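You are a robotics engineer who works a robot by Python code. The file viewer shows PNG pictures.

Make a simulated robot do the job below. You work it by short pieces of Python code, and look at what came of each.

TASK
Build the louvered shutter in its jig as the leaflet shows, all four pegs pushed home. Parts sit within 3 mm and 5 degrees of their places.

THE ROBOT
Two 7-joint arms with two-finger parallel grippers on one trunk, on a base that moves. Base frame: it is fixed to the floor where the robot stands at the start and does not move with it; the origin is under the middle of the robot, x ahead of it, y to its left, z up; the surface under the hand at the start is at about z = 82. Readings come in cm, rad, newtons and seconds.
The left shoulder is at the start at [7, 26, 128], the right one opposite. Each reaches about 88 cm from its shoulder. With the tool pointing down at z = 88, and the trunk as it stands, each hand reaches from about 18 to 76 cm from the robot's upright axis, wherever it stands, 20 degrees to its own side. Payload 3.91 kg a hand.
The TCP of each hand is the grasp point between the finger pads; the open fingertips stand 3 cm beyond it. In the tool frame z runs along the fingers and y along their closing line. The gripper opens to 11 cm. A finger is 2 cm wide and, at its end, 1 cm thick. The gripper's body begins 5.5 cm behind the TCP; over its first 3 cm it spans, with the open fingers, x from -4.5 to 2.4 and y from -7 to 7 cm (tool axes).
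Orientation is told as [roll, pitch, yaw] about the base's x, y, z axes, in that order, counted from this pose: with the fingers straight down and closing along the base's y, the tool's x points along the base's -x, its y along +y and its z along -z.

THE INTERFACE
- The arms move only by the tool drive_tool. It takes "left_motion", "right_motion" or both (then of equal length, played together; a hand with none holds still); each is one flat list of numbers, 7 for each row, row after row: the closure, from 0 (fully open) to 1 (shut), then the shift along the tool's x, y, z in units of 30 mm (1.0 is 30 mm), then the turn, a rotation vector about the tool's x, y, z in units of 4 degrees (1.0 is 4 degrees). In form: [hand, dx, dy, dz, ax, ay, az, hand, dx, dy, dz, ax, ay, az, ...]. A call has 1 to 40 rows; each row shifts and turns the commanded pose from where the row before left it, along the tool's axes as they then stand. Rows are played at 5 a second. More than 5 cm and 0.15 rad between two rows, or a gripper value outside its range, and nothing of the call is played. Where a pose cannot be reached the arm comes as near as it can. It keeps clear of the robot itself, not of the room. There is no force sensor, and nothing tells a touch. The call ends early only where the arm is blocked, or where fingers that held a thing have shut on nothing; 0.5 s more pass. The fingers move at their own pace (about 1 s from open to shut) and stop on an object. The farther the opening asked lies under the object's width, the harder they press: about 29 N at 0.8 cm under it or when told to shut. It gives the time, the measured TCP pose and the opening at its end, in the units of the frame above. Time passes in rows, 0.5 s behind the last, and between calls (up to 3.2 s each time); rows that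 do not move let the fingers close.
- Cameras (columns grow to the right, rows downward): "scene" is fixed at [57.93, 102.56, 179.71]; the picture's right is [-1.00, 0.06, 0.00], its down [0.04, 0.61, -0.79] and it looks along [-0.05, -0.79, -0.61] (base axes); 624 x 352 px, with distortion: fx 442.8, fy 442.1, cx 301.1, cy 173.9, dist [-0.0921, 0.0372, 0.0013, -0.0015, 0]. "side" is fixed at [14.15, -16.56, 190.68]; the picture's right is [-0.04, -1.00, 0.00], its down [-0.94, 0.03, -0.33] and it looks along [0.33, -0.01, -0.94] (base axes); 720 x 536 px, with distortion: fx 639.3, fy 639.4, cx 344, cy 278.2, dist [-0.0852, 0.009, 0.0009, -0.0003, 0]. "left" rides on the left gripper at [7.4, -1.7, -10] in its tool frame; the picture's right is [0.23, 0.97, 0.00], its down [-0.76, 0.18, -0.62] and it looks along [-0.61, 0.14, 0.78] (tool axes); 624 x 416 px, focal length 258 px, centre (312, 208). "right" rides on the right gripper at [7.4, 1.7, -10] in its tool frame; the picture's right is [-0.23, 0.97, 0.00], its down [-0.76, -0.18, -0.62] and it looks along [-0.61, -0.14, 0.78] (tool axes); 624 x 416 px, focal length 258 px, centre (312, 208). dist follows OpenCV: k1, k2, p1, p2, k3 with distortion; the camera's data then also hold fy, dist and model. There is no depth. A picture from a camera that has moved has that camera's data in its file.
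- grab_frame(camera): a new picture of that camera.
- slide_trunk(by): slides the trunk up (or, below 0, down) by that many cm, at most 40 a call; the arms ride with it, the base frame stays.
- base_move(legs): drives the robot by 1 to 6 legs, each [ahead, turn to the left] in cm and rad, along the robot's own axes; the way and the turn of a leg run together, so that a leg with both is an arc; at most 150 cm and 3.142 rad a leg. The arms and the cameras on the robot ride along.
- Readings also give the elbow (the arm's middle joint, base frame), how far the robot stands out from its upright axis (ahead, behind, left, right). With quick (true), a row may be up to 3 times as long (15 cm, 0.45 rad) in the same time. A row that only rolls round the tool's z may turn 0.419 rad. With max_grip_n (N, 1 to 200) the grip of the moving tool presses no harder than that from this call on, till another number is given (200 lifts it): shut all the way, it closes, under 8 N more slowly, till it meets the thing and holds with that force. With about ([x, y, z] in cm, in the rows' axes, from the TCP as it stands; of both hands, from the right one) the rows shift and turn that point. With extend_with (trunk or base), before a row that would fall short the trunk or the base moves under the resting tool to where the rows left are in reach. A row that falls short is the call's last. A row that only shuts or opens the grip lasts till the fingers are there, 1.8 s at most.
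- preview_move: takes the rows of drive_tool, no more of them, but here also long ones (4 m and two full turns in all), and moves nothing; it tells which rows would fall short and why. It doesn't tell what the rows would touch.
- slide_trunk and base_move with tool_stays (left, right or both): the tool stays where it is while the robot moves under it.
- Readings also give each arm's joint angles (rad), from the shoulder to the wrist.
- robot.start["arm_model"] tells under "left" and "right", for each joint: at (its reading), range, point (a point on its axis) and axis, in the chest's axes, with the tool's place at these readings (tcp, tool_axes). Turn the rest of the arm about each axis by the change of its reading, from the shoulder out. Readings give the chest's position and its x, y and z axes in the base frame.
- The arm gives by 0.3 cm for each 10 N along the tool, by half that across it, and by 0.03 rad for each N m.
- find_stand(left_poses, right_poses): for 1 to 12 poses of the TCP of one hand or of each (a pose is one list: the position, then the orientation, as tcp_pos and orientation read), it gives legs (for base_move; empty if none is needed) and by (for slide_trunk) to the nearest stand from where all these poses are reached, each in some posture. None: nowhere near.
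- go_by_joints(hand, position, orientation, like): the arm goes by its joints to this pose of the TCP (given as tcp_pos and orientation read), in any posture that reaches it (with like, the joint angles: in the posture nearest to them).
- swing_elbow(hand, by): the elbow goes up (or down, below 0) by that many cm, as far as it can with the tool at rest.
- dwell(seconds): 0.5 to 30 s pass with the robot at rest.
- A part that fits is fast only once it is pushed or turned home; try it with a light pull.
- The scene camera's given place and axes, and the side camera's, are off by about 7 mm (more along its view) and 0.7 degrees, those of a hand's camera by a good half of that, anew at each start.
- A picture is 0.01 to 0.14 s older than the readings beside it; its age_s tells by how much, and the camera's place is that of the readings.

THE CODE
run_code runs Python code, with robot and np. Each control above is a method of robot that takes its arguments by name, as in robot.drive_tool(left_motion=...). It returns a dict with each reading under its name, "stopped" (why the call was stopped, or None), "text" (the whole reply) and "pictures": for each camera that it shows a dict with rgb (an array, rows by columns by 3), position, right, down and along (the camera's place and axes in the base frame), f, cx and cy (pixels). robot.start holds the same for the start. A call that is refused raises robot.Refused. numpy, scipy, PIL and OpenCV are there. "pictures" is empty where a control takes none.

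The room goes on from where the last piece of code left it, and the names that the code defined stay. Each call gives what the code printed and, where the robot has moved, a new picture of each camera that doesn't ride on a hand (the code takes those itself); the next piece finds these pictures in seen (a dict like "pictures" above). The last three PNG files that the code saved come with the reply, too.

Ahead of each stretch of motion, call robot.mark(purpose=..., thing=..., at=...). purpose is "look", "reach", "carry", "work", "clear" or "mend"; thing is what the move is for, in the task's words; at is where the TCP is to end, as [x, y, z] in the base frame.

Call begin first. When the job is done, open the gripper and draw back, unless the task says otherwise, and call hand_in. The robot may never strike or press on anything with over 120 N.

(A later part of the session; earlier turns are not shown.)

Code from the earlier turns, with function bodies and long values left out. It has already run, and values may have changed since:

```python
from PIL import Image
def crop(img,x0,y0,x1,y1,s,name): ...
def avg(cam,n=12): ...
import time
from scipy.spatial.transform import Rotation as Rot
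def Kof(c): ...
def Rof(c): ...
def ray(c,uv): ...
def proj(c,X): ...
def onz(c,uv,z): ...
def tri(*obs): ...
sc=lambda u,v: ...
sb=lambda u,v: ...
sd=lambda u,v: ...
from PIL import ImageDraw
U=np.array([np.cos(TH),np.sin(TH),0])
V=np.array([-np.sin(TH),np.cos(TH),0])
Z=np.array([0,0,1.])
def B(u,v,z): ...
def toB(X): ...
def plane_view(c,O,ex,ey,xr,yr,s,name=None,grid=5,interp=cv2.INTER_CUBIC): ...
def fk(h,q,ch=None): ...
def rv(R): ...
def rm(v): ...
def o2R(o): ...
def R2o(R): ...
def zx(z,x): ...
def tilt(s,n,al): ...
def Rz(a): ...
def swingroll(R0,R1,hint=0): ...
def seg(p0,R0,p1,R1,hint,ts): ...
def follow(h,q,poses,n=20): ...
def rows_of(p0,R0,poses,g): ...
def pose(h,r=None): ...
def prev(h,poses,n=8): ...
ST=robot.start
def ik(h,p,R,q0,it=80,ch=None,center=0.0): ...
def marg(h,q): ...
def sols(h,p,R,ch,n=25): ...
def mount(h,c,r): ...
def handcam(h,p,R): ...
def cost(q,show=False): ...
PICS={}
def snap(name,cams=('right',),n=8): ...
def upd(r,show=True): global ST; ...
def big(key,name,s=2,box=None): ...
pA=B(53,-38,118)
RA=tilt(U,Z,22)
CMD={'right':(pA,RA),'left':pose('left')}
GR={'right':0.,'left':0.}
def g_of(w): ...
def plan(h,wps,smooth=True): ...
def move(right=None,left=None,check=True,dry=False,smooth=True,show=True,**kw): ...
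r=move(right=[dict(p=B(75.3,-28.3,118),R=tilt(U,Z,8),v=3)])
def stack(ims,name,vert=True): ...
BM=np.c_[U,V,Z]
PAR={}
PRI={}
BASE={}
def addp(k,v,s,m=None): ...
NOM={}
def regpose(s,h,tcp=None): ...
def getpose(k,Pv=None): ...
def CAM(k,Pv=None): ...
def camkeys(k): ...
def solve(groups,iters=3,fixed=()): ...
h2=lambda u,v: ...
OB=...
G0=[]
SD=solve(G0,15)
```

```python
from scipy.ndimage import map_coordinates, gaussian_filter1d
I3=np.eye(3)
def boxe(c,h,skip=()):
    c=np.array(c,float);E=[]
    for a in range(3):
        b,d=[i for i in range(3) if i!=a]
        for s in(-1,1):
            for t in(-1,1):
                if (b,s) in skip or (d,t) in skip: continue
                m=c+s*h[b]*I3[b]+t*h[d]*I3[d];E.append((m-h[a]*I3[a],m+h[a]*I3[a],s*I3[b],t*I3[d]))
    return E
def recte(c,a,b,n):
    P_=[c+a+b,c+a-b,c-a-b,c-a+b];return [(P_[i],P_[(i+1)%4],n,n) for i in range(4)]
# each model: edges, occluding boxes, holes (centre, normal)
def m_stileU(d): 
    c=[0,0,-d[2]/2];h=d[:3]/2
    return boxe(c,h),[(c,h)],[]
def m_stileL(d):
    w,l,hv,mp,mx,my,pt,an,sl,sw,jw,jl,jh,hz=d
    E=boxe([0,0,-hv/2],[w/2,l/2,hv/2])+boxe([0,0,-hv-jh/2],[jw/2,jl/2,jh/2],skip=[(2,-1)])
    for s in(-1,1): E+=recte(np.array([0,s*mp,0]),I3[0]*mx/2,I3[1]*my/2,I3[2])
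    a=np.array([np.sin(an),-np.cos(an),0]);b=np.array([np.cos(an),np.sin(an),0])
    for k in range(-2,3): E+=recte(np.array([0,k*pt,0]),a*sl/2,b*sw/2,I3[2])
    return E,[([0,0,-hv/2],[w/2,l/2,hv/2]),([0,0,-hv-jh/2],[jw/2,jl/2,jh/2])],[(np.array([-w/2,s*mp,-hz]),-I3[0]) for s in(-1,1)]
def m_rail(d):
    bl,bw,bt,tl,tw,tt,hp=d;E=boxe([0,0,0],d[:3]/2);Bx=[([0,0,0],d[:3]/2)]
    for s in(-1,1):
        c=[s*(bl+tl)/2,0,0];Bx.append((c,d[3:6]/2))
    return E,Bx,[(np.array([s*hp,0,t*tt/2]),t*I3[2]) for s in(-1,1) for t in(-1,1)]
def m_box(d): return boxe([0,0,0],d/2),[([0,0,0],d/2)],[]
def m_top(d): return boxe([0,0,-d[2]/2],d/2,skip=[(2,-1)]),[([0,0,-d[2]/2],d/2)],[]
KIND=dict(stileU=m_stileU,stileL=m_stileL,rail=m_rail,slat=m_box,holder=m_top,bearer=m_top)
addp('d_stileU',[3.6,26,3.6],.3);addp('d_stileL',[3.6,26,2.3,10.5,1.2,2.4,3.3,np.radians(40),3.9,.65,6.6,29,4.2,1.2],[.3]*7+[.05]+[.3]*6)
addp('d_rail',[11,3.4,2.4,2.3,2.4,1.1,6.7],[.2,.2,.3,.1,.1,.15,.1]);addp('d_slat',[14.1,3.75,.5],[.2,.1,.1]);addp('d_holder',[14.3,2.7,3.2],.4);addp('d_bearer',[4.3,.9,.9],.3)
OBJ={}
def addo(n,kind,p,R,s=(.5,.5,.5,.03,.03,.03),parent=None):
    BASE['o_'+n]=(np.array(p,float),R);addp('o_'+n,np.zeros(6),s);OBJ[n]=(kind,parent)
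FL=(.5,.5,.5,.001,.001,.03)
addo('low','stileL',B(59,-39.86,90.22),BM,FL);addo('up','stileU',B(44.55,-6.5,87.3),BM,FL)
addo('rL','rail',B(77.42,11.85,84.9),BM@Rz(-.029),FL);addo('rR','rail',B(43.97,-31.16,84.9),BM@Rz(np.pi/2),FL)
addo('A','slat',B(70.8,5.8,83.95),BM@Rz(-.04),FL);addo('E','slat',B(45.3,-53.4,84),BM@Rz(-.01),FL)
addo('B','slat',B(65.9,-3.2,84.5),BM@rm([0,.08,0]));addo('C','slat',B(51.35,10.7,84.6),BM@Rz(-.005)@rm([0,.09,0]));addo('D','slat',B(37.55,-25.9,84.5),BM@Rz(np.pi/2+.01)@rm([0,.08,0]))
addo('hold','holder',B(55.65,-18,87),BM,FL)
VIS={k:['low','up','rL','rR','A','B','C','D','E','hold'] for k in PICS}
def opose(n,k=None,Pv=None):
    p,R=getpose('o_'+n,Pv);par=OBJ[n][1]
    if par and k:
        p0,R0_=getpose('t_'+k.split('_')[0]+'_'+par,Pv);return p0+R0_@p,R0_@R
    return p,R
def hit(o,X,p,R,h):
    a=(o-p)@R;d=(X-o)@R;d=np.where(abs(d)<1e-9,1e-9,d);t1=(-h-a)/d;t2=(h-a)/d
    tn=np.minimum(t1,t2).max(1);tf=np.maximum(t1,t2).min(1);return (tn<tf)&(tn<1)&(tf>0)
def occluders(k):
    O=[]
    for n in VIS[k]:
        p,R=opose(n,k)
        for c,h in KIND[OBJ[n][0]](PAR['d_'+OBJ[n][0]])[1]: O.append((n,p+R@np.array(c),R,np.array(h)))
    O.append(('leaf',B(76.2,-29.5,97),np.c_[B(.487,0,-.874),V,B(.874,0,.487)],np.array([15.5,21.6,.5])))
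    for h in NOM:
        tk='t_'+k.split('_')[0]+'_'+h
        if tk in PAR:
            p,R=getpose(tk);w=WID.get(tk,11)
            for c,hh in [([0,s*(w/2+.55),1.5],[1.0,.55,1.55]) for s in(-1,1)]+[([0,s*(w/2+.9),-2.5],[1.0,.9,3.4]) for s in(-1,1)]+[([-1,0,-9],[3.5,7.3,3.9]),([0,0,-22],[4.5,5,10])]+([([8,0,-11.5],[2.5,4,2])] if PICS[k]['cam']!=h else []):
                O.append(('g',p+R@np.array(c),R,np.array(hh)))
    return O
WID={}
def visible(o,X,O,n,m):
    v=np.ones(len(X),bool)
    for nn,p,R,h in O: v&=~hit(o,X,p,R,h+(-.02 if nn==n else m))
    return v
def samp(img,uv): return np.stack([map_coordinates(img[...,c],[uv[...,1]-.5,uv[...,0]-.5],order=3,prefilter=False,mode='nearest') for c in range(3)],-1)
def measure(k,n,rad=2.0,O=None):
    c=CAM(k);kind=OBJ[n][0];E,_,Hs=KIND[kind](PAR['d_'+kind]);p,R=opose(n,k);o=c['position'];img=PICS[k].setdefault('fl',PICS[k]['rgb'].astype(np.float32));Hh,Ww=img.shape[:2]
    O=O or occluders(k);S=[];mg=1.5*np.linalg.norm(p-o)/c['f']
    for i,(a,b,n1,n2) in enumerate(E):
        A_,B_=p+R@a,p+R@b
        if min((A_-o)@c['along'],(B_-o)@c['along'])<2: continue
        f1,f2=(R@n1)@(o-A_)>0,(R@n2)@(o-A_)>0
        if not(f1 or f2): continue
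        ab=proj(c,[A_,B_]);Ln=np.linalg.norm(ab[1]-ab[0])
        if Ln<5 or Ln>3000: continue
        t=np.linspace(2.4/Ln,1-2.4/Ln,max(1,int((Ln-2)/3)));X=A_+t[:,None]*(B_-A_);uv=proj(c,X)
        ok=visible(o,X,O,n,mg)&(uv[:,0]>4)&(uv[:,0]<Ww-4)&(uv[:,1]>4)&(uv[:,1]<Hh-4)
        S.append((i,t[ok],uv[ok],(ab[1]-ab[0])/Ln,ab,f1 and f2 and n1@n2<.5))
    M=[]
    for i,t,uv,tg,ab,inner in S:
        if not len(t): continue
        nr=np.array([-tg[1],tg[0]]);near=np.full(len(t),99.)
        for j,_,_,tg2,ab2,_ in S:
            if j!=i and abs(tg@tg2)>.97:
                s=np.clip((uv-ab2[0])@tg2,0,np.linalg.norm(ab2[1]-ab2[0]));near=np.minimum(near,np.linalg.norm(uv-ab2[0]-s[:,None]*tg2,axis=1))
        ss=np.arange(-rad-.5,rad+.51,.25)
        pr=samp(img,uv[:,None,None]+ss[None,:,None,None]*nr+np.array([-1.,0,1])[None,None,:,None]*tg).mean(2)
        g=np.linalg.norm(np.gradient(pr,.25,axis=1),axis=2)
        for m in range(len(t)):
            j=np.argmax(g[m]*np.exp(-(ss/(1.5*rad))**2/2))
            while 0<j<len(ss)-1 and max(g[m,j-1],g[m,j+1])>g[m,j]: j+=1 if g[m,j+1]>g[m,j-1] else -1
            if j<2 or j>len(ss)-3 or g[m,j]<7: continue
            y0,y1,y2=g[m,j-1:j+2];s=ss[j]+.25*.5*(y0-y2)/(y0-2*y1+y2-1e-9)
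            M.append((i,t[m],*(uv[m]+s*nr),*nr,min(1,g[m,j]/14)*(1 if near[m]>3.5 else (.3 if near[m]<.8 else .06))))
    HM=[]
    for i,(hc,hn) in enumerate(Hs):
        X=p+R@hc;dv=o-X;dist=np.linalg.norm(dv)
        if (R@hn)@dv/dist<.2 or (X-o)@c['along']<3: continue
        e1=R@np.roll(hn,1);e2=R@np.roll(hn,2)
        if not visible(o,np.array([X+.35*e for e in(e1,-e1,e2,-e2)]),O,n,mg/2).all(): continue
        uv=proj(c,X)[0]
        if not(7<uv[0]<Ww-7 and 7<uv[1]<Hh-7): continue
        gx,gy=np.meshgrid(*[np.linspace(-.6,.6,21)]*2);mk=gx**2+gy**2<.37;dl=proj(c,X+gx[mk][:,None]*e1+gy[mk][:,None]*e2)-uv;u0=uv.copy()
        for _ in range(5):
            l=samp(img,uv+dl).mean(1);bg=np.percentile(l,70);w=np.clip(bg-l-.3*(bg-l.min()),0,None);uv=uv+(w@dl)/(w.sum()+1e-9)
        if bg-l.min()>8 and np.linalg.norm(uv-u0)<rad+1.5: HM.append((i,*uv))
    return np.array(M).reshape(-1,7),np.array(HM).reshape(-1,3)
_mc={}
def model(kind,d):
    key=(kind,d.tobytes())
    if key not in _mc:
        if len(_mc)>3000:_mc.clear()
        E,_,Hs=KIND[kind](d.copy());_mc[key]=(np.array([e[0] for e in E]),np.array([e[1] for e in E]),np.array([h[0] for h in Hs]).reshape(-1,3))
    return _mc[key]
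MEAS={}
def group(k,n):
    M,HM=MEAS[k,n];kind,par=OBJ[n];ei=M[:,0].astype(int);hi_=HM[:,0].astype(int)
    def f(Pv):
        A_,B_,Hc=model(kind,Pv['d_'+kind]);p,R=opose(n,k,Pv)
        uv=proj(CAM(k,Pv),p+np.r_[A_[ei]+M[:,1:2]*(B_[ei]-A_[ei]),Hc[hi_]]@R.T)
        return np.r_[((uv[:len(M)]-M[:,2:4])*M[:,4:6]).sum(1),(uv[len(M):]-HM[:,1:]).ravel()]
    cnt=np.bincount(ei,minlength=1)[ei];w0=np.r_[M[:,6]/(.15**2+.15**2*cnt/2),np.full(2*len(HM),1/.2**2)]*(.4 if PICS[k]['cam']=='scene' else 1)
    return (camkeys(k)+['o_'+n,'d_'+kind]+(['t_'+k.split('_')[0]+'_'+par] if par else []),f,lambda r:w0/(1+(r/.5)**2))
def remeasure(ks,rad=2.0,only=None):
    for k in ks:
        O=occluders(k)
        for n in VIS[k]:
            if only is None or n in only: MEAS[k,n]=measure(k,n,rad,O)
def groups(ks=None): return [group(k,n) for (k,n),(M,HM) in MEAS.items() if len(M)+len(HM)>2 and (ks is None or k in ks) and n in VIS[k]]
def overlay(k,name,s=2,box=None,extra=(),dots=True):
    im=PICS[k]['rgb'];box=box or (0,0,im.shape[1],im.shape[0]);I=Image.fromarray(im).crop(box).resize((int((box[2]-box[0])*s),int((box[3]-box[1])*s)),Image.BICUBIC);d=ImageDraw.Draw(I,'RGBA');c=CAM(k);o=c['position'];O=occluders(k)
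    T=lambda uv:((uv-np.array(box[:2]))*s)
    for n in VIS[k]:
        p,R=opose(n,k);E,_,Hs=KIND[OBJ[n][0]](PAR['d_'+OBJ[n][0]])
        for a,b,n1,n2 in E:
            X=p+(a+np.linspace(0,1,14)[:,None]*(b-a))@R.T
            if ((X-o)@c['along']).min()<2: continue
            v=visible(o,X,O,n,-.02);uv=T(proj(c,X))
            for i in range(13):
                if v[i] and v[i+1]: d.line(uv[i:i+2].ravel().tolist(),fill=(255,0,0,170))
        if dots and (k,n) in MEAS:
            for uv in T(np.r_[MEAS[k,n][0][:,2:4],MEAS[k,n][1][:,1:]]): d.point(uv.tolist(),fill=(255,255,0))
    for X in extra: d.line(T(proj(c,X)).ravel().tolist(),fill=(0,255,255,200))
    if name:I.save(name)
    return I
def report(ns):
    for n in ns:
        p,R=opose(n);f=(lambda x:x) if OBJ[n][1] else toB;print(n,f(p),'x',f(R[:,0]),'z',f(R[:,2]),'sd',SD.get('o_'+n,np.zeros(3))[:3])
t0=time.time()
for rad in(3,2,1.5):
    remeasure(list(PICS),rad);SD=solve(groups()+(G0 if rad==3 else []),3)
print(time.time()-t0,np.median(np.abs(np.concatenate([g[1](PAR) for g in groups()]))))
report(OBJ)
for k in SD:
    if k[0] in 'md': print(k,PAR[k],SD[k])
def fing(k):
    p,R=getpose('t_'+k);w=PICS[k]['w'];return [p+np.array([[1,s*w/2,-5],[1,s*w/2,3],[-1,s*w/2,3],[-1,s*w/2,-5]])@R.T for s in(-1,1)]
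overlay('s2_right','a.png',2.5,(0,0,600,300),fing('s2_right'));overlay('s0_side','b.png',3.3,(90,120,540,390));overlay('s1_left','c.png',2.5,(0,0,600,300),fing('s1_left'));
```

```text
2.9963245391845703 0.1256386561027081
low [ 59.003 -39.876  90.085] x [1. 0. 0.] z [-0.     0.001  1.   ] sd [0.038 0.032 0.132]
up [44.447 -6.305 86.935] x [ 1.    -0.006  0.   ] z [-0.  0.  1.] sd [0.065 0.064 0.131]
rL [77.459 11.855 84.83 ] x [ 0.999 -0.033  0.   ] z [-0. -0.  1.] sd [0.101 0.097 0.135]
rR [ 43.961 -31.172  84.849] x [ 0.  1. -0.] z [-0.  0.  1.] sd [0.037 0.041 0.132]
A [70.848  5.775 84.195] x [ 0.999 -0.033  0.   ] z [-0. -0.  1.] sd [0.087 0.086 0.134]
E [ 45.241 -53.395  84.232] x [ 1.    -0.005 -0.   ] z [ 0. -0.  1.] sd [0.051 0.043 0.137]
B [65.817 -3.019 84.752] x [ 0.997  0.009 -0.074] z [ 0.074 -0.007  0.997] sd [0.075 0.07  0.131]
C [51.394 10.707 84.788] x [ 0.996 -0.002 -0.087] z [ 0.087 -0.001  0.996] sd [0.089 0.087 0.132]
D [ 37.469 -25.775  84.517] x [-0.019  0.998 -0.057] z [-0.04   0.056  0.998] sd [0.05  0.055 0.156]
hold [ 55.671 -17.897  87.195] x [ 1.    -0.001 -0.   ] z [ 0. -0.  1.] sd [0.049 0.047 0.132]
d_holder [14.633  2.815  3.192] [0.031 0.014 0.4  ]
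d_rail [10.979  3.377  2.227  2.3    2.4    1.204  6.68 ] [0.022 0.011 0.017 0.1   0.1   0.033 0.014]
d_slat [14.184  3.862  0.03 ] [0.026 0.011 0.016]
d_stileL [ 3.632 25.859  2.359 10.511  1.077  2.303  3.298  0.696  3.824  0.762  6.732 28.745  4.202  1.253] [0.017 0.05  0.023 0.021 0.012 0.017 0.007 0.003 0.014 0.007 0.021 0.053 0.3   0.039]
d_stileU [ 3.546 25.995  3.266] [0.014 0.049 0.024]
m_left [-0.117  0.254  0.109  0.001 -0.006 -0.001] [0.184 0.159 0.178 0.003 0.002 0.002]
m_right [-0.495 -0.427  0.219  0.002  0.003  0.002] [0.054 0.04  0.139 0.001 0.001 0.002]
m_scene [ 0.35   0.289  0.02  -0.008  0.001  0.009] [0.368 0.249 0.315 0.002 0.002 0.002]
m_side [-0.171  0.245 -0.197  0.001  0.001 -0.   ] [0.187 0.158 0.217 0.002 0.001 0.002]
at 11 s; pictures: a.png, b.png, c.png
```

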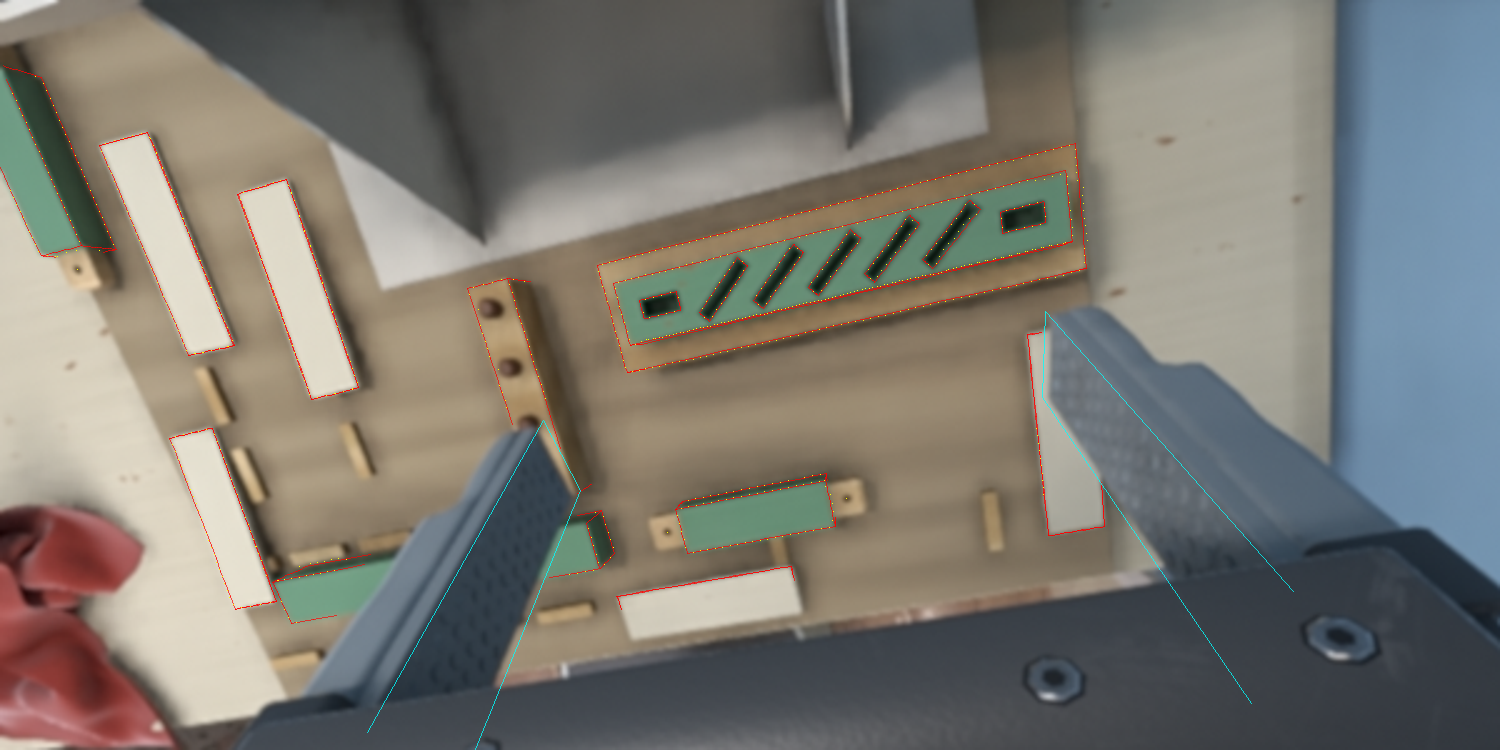

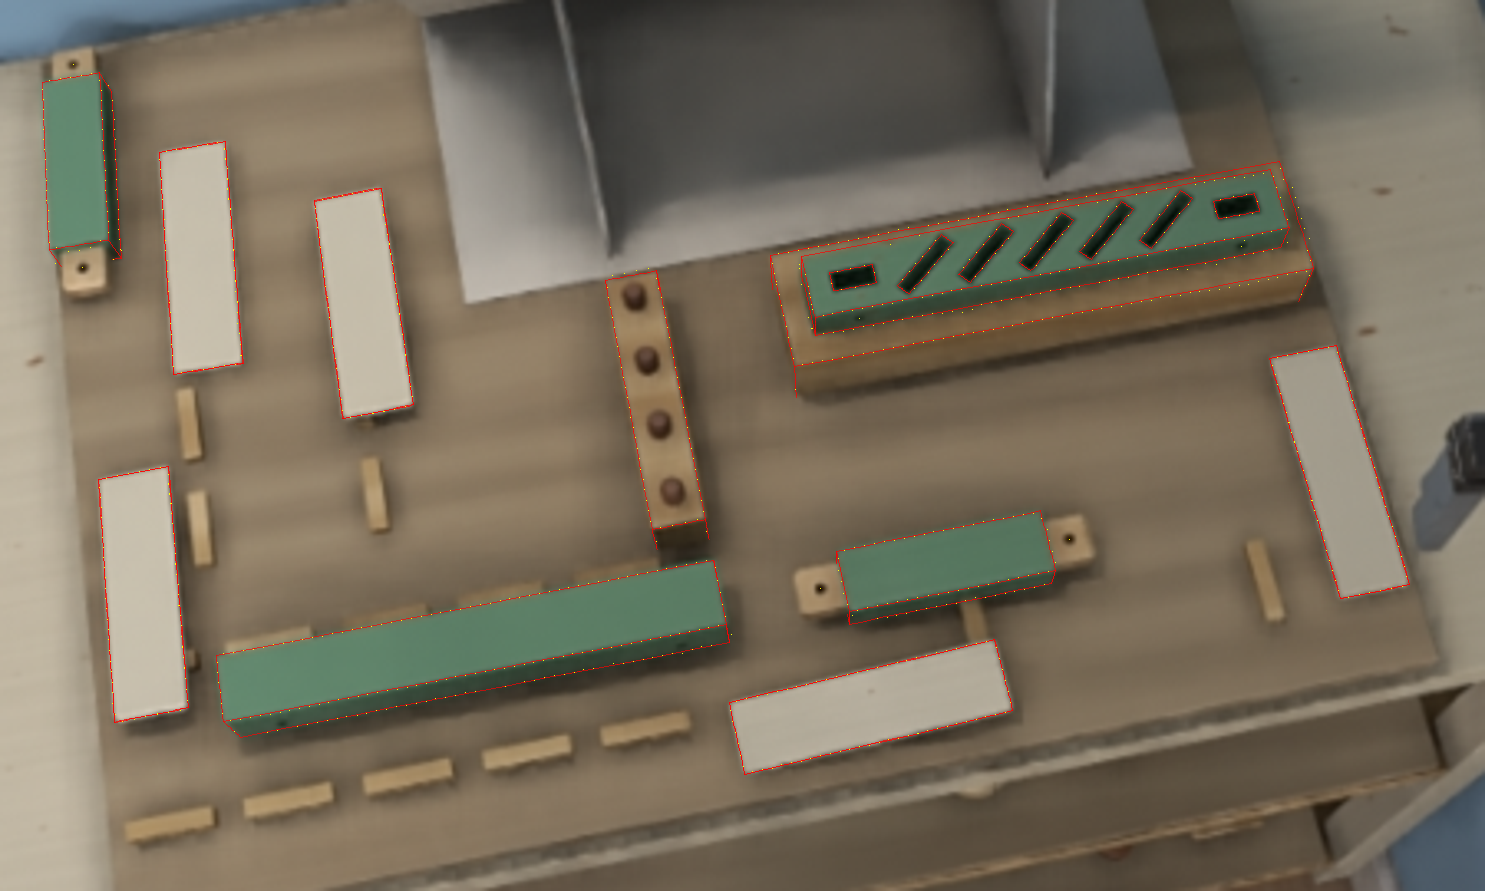

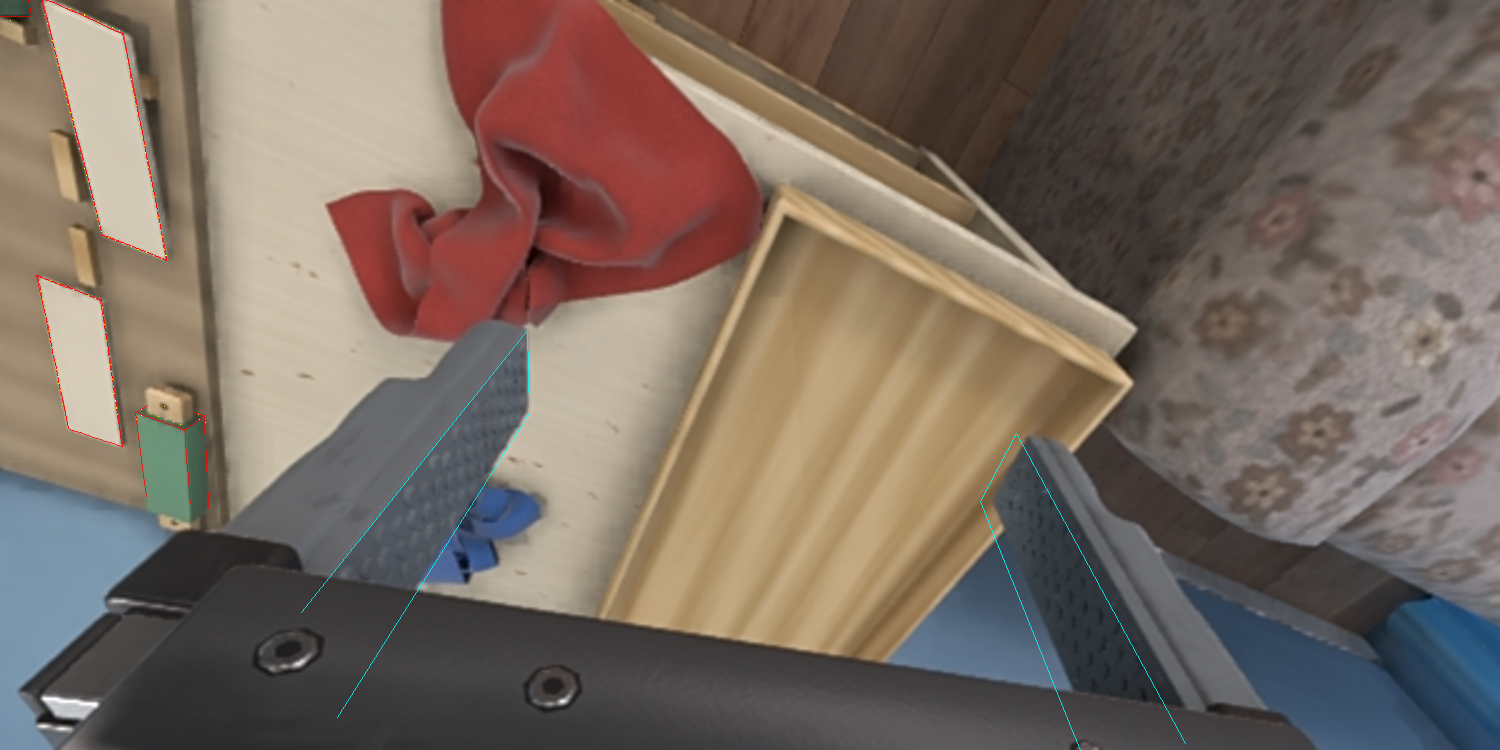

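```python
def m_slat(d):
    return recte(I3[2]*d[2]/2,I3[0]*d[0]/2,I3[1]*d[1]/2,I3[2])+recte(-I3[2]*d[2]/2,I3[0]*d[0]/2,I3[1]*d[1]/2,-I3[2]),[([0,0,0],d/2)],[]
KIND['slat']=m_slat;_mc.clear();addp('d_slat',[14.18,3.85,.6],[.2,.1,.002])
for n in 'ABCDE':
    p,R=opose(n);addo(n,'slat',p-.3*R[:,2],R,FL if n in 'AE' else (.5,.5,.5,.03,.03,.03))
PRESENT=['low','up','rL','rR','A','B','C','D','E','hold']
def look(s,cams=('right',),solve_all=True,rads=(3,1.5)):
    snap(s,cams)
    for h in NOM:
        regpose(s,h,pose(h));WID['t_'+s+'_'+h]=ST[h+'_gripper_width']+.25
    ks=[s+'_'+c for c in cams]
    for k in ks: VIS[k]=list(PRESENT)
    if solve_all: refit(ks,rads)
def refit(ks,rads=(3,1.5)):
    global SD
    for rad in rads: remeasure(ks,rad);SD=solve(groups(),2)
    for k in ks:
        g=groups([k]);h=PICS[k]['cam']
        print(k,'med res %.2f'%np.median(np.abs(np.concatenate([x[1](PAR) for x in g]))) if g else 'none',end=' ')
        if h in NOM:
            p,R=getpose('t_'+k);print('true-cmd',toB(p-CMD[h][0]),toB(rv(R@CMD[h][1].T)),'corr',PAR['t_'+k][:3],end='')
        print()
remeasure(list(PICS),1.5);SD=solve(groups(),2)
def grasp_tilt(n,s_along,h,al,sgn=1):
    # lowest fingertip corner at s_along from the part's centre, h above its mid plane
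    p,R=opose(n);s=R[:,0]*sgn;Rt=tilt(s,R[:,2],al)
    return p+s*s_along+h*R[:,2]-Rt@np.array([-1,0,3.]),Rt
pg,Rg=grasp_tilt('rL',-0.6,-0.8,50);print(toB(pg))
robot.mark(purpose='reach',thing='left rail',at=pg.tolist())
W=[dict(p=B(72,5,116),R=tilt(U,Z,28),g=g_of(5.0)),dict(p=pg+5*Z,R=Rg,v=3.5)]
move(right=W+[dict(p=pg)],dry=True)
move(right=W)
look('s4');report(['rL','A']);print(PAR['m_right'],SD['m_right'],PAR['d_rail'])
overlay('s4_right','a.png',2.5,(0,0,600,300),fing('s4_right'));
```

```text
[75.17  11.935 86.784]
20 rows; every row is in reach
r 18 rows B [75.07 11.91 91.86] dp [-0.1  -0.02  0.08] dR [-0.002  0.003 -0.002] w 5.05 q [ 1.4  -0.2  -2.11  0.68 -0.82 -0.55 -0.38] el [ 45.  -7. 120.] ch 127.88 t 14.7
s4_right med res 0.08 true-cmd [-0.06   0.047  0.058] [-0.002  0.004 -0.001] corr [ 0.032  0.001 -0.015]
rL [77.404 11.913 84.781] x [ 1.    -0.031  0.   ] z [-0. -0.  1.] sd [0.074 0.053 0.098]
A [70.79   5.824 83.85 ] x [ 0.999 -0.032  0.   ] z [-0.    -0.001  1.   ] sd [0.065 0.046 0.098]
[-0.474 -0.451  0.223  0.002  0.004  0.   ] [0.046 0.038 0.101 0.001 0.001 0.001] [10.983  3.369  2.237  2.3    2.4    1.203  6.685]
at 15 s; pictures: scene, side, a.png
```

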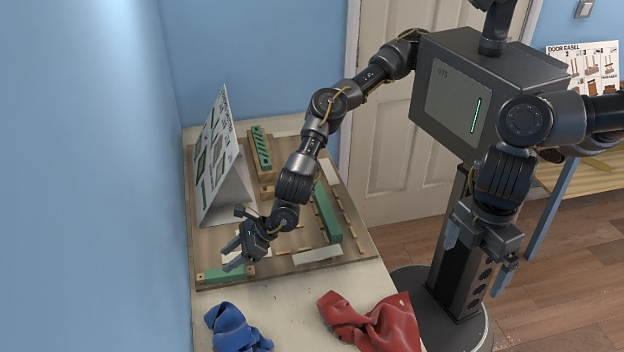

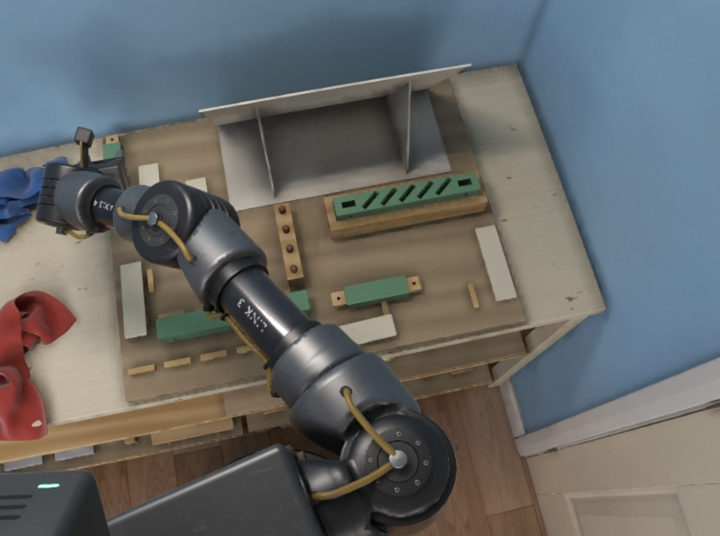

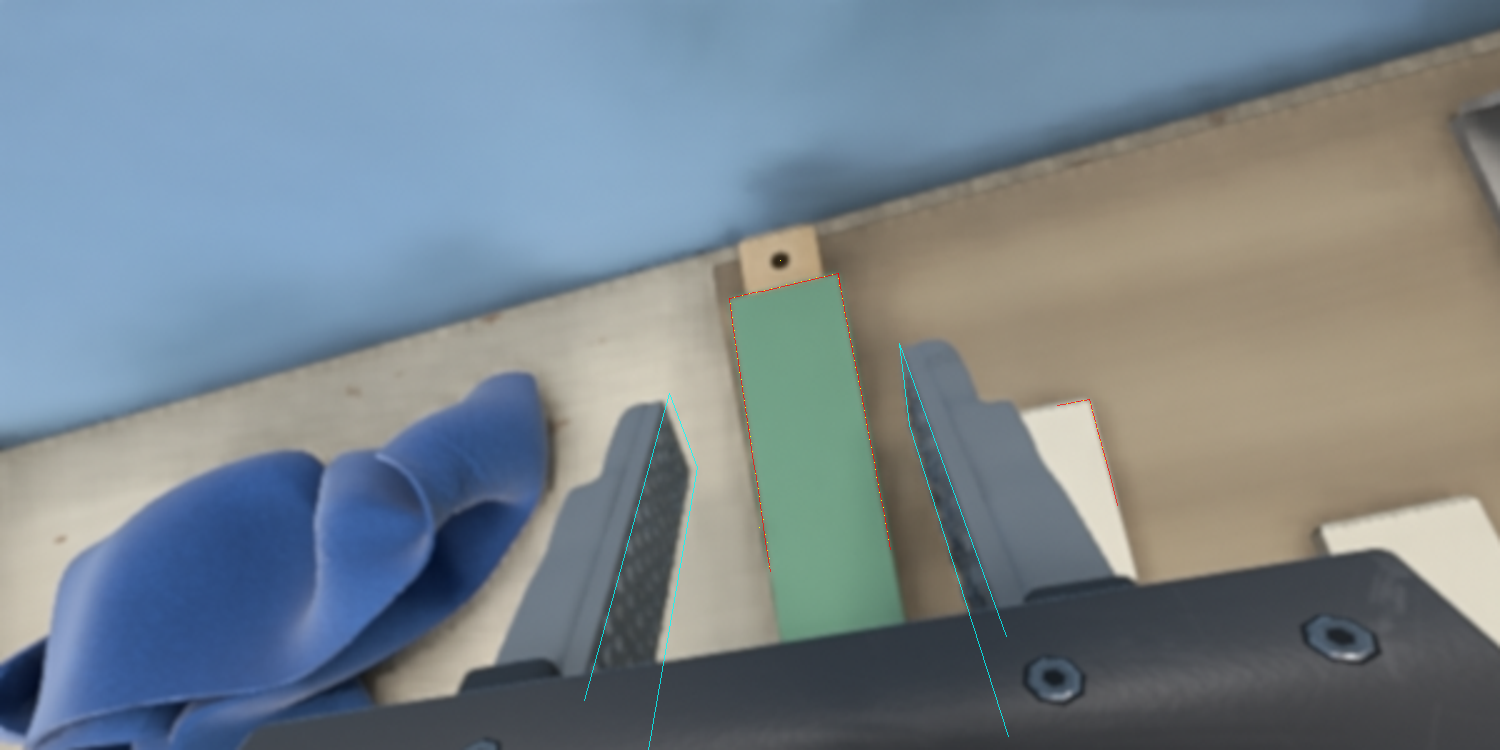

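```python
pg,Rg=grasp_tilt('rL',-0.6,-0.8,50)
move(right=[dict(p=pg,R=Rg,v=1.5)])
move(right=[dict(g=1.0)],check=False)
look('s5');report(['rL'])
def attach(n,new,s,h='right',sg=(.15,.15,.1,.02,.02,.02)):
    p,R=opose(n,s+'_x');p0,R0_=getpose('t_'+s+'_'+h);addo(new,OBJ[n][0],R0_.T@(p-p0),R0_.T@R,sg,h);PRESENT.remove(n);PRESENT.append(new)
attach('rL','rLh','s5');VIS['s5_right']=list(PRESENT);refit(['s5_right']);report(['rLh']);print(PAR['o_rLh'])
overlay('s5_right','a.png',2.5,(0,0,600,300),fing('s5_right'));
```

```text
r 5 rows B [75.16 11.93 86.7 ] dp [ 0.02 -0.06  0.03] dR [-0.002  0.003 -0.002] w 5.05 q [ 1.25 -0.24 -2.02  0.46 -0.66 -0.58 -0.61] el [ 43.  -5. 115.] ch 128.03 t 16.3
r 1 rows B [75.2  11.97 86.69] dp [ 0.05 -0.01  0.02] dR [-0.003  0.005 -0.003] w 3.37 q [ 1.25 -0.24 -2.02  0.45 -0.66 -0.57 -0.61] el [ 43.  -5. 115.] ch 128.03 t 17.3
s5_right med res 0.22 true-cmd [ 0.041  0.017 -0.074] [-0.003  0.005 -0.002] corr [-0.073  0.066  0.039]
rL [77.399 11.957 84.837] x [ 1.   -0.03  0.  ] z [-0. -0.  1.] sd [0.07  0.044 0.091]
s5_right med res 0.14 true-cmd [-0.003  0.09   0.058] [-0.003  0.005 -0.002] corr [-0.003 -0.005 -0.081]
rLh [ 0.127 -0.058  2.82 ] x [ 0.64  -0.002  0.769] z [ 0.769 -0.001 -0.64 ] sd [0.064 0.034 0.066]
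[ 0.025  0.022  0.038 -0.005  0.009 -0.001]
at 17 s; pictures: scene, side, a.png
```

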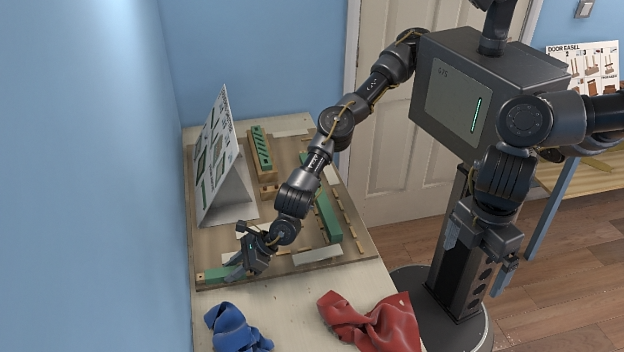

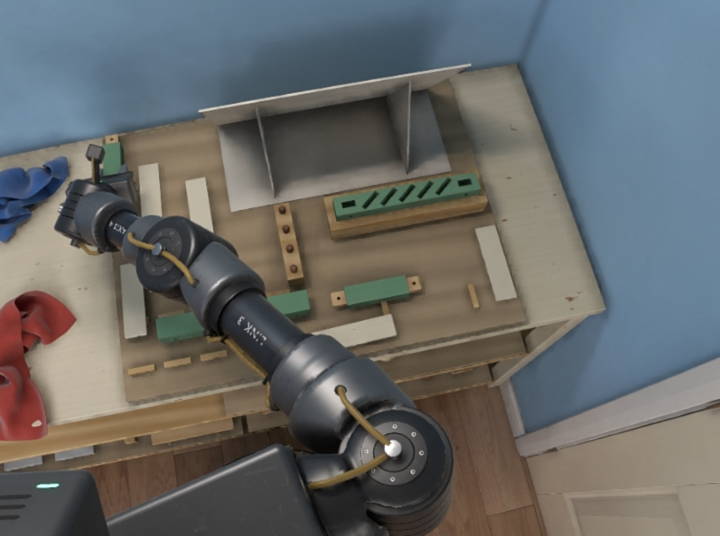

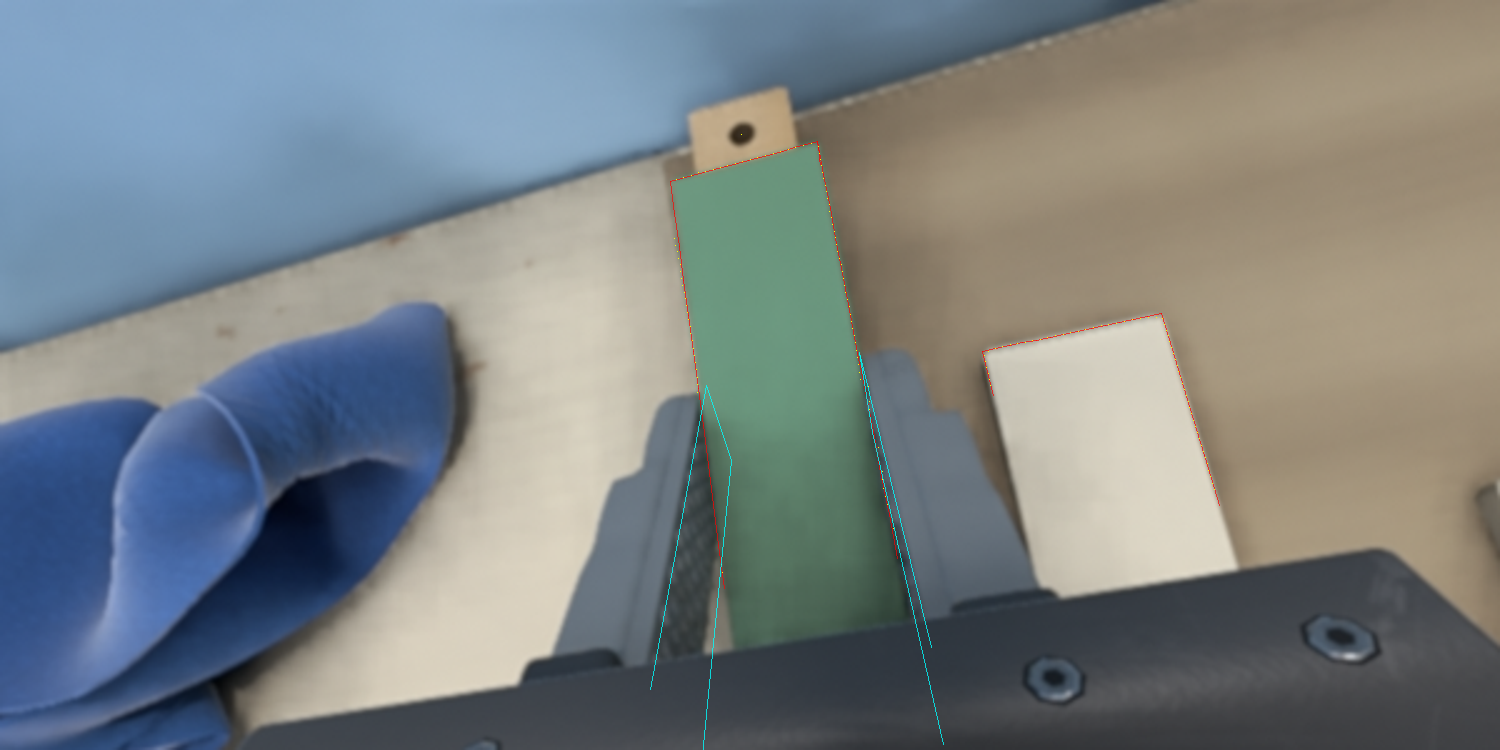

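```python
def tcp_for(n,p,R):
    a,A=opose(n);Rt=R@A.T;return p-Rt@a,Rt
def rail_target(side,up=0):
    p,R=opose('low');d=PAR['d_stileL'];return p+R[:,1]*side*d[3]+Z*(PAR['d_rail'][0]/2+up),zx(-R[:,0],-Z)
ph,Rh=tcp_for('rLh',*rail_target(1,3.5));print(toB(ph))
for sg in(1,-1):
    Rm=seg(pg,Rg,ph,Rh,180*sg,[.15,.7])
    W=[dict(p=pg+3*Z-.5*U,v=2),dict(p=B(68,9,99),R=Rm[0][1],roll=30*sg),dict(p=B(56,-15,105),R=Rm[1][1],roll=100*sg),dict(p=ph,R=Rh,roll=50*sg)]
    PLn=move(right=W,dry=True)
    q=np.array(ST['right_joint angles']);Rb=Rz(.385)
    for i,(p,R) in enumerate(PLn['right'][0]):
        q,e=ik('right',Rb.T@p,Rb.T@R,q,center=.3)
        if i%5==0 or i>28:print(i,q.round(2),round(e,3))
```

```text
[ 57.293 -29.303 101.271]
27 rows; every row is in reach
0 [ 1.26 -0.21 -1.97  0.53 -0.67 -0.63 -0.62] 0.0
5 [ 1.3   0.06 -1.45  1.21 -1.24 -1.11 -0.02] 0.0
10 [ 1.77  0.11 -2.14  1.74 -1.25 -0.67  1.41] 0.0
15 [ 1.94  0.24 -2.31  2.13 -1.21 -0.69  2.27] 0.0
20 [ 1.99  0.54 -2.34  2.35 -1.21 -0.79  2.82] 0.0
25 [ 1.83  1.07 -2.14  2.27 -1.04 -0.79  2.78] 0.0
27 rows; right hand would fall short: row 25, 26, 27 (row 25: joint 7 at its end (1 is at the shoulder); short by 0.5 cm and 0.035 rad; another posture of the arm reaches the last pose; with extend_with the robot looks for a place from which the rows are in reach)
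0 [ 1.26 -0.21 -1.97  0.53 -0.67 -0.63 -0.62] 0.0
5 [ 1.49  0.   -1.81  1.22 -1.2  -0.84 -0.56] 0.0
10 [ 1.82  0.07 -2.24  1.75 -1.17 -0.63 -0.68] 0.0
15 [ 1.95  0.24 -2.31  2.13 -1.2  -0.69 -1.2 ] 0.0
20 [ 1.99  0.54 -2.33  2.35 -1.22 -0.79 -1.99] 0.0
25 [ 1.63  0.98 -1.86  2.32 -1.47 -0.86 -3.  ] 0.105
at 17 s; pictures: scene, side
```

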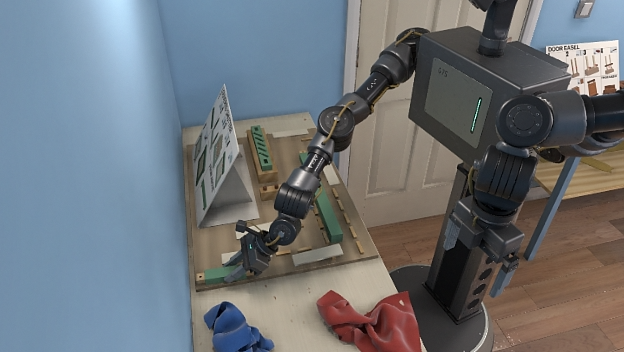

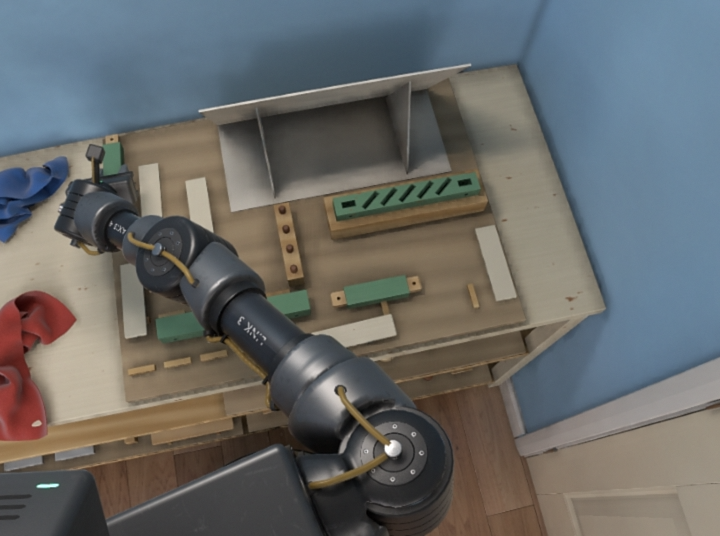

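```python
ZB=83.7
def boxpts(c,h,st):
    g=np.stack(np.meshgrid(*[np.linspace(-x,x,max(2,int(np.ceil(2*x/st))+1)) for x in h]),-1).reshape(-1,3)
    return g[(np.abs(np.abs(g)-h)<1e-9).any(1)]+c
def gpts(w,h='right'):
    sg=1 if h=='right' else -1
    return dict(fing=np.concatenate([boxpts([0,s*(w/2+.55),1.6],np.array([1,.55,1.4]),.25) for s in(-1,1)]+[boxpts([0,s*(w/2+.85),-2.6],np.array([1,.85,2.9]),.3) for s in(-1,1)]),
      body=np.r_[boxpts([-1.05,0,-9],np.array([3.45,7,3.5]),.8),boxpts([0,0,-18],np.array([4.7,4.7,6]),1.5),boxpts([7.8,1.7*sg,-11.3],np.array([2.2,2,2]),1)])
def obstacles():
    O=[('leaf',B(76.2,-29.5,97),np.c_[B(.487,0,-.874),V,B(.874,0,.487)],np.array([15.5,21.6,.5])),('board',B(60,0,ZB-20),BM,np.array([28,90,20])),('wall',B(97.5,0,100),BM,np.array([10,200,200])),('wallR',B(50,-81.5,100),BM,np.array([200,10,200]))]
    for v in(-17,-42): O.append(('rib',B(69.2,v,94),np.c_[B(.34,0,.94),V,B(-.94,0,.34)],np.array([11,.4,.5])))
    for u,v,a in [(38.4,v,1) for v in(10.4,4.2,-2,-8.2,-14.3)]+[(47.2,v,1) for v in(10.4,4.2,-2,-8.2,-14.3)]+[(60.6,7.2,0),(54.4,7.2,0),(54.4,-2.3,0),(60.6,-2.3,0),(39.9,-32.2,0),(39.9,-47.8,0)]:
        O.append(('bearer',B(u,v,ZB+.4),BM,np.array([.45,2.3,.45] if a else [2.2,.45,.45])))
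    for n in PRESENT:
        if OBJ[n][1] is None:
            p,R=opose(n)
            for c,h in KIND[OBJ[n][0]](PAR['d_'+OBJ[n][0]])[1]: O.append((n,p+R@np.array(c),R,np.array(h)))
    return O
def sdist(X,p,R,h):
    q=np.abs((X-p)@R)-h;return (np.linalg.norm(np.clip(q,0,None),axis=1)+np.clip(q.max(1),None,0)).min()
def clear(PLn,lim=2.5):
    O=obstacles()
    for h,(L,G) in PLn.items():
        held=[n for n in PRESENT if OBJ[n][1]==h];best={}
        for i,((p,R),g) in enumerate(zip(L,G)):
            D=gpts(ST[h+'_gripper_width'] if held else 11*(1-g),h)
            for n in held:
                a,A=opose(n);D['part']=a+np.concatenate([boxpts(np.array(c),np.array(hh),.6) for c,hh in KIND[OBJ[n][0]](PAR['d_'+OBJ[n][0]])[1]])@A.T
            for nm,X in D.items():
                X=p+X@R.T
                for o in O:
                    d=sdist(X,*o[1:])
                    if d<best.get((nm,o[0]),(lim,))[0]: best[nm,o[0]]=(round(float(d),2),i)
        print(h,'clear',best)
Rm=seg(pg,Rg,ph,Rh,180,[.15,.7])
W=[dict(p=pg+3*Z-.5*U,v=2),dict(p=B(68,9,99),R=Rm[0][1],roll=30),dict(p=B(56,-15,105),R=Rm[1][1],roll=100),dict(p=ph,R=Rh,roll=50)]
clear(move(right=W,dry=True))
robot.mark(purpose='carry',thing='left rail',at=(ph-3.5*Z).tolist())
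move(right=W)
look('s6',('right','scene'));report(['rLh','low'])
def err(n,s,tp,tR,tip):
    p,R=opose(n,s+'_x');print('centre err',toB(p-tp),'tip err',toB(p+R[:,0]*tip-tp-tR[:,0]*tip),'rot err deg',np.degrees(toB(rv(R@tR.T))))
err('rLh','s6',*rail_target(1),7.8);print(PAR['m_right'],SD['m_right'])
overlay('s6_right','a.png',2.5,(0,0,600,300));overlay('s6_scene','b.png',8,(230,80,340,210));
```

```text
27 rows; every row is in reach
right clear {('fing', 'board'): (1.03, 0), ('fing', 'A'): (1.68, 0), ('part', 'board'): (0.87, 0), ('part', 'wall'): (2.4, 0), ('part', 'low'): (1.2, 26)}
r 27 rows B [ 57.33 -29.26 101.24] dp [ 0.04  0.05 -0.03] dR [ 0.003  0.001 -0.   ] w 3.37 q [ 1.84  1.12 -2.15  2.26 -1.   -0.78  2.77] el [ 38. -52. 131.] ch 127.99 t 23.2
s6_right med res 0.33 true-cmd [ 0.097 -0.03   0.063] [ 0.005  0.004 -0.002] corr [ 0.002  0.005 -0.039]
s6_scene med res 0.14 
rLh [ 0.115 -0.05   2.866] x [ 0.641 -0.     0.767] z [ 0.767 -0.003 -0.641] sd [0.056 0.027 0.052]
low [ 59.029 -39.891  89.965] x [ 1.    -0.     0.001] z [-0.001  0.002  1.   ] sd [0.033 0.025 0.064]
centre err [ 0.097 -0.012  3.609] tip err [0.043 0.042 3.609] rot err deg [0.394 0.395 0.042]
[-0.464 -0.455  0.2    0.003  0.003  0.002] [0.032 0.03  0.063 0.001 0.001 0.001]
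at 23 s; pictures: scene, side, a.png, b.png
```

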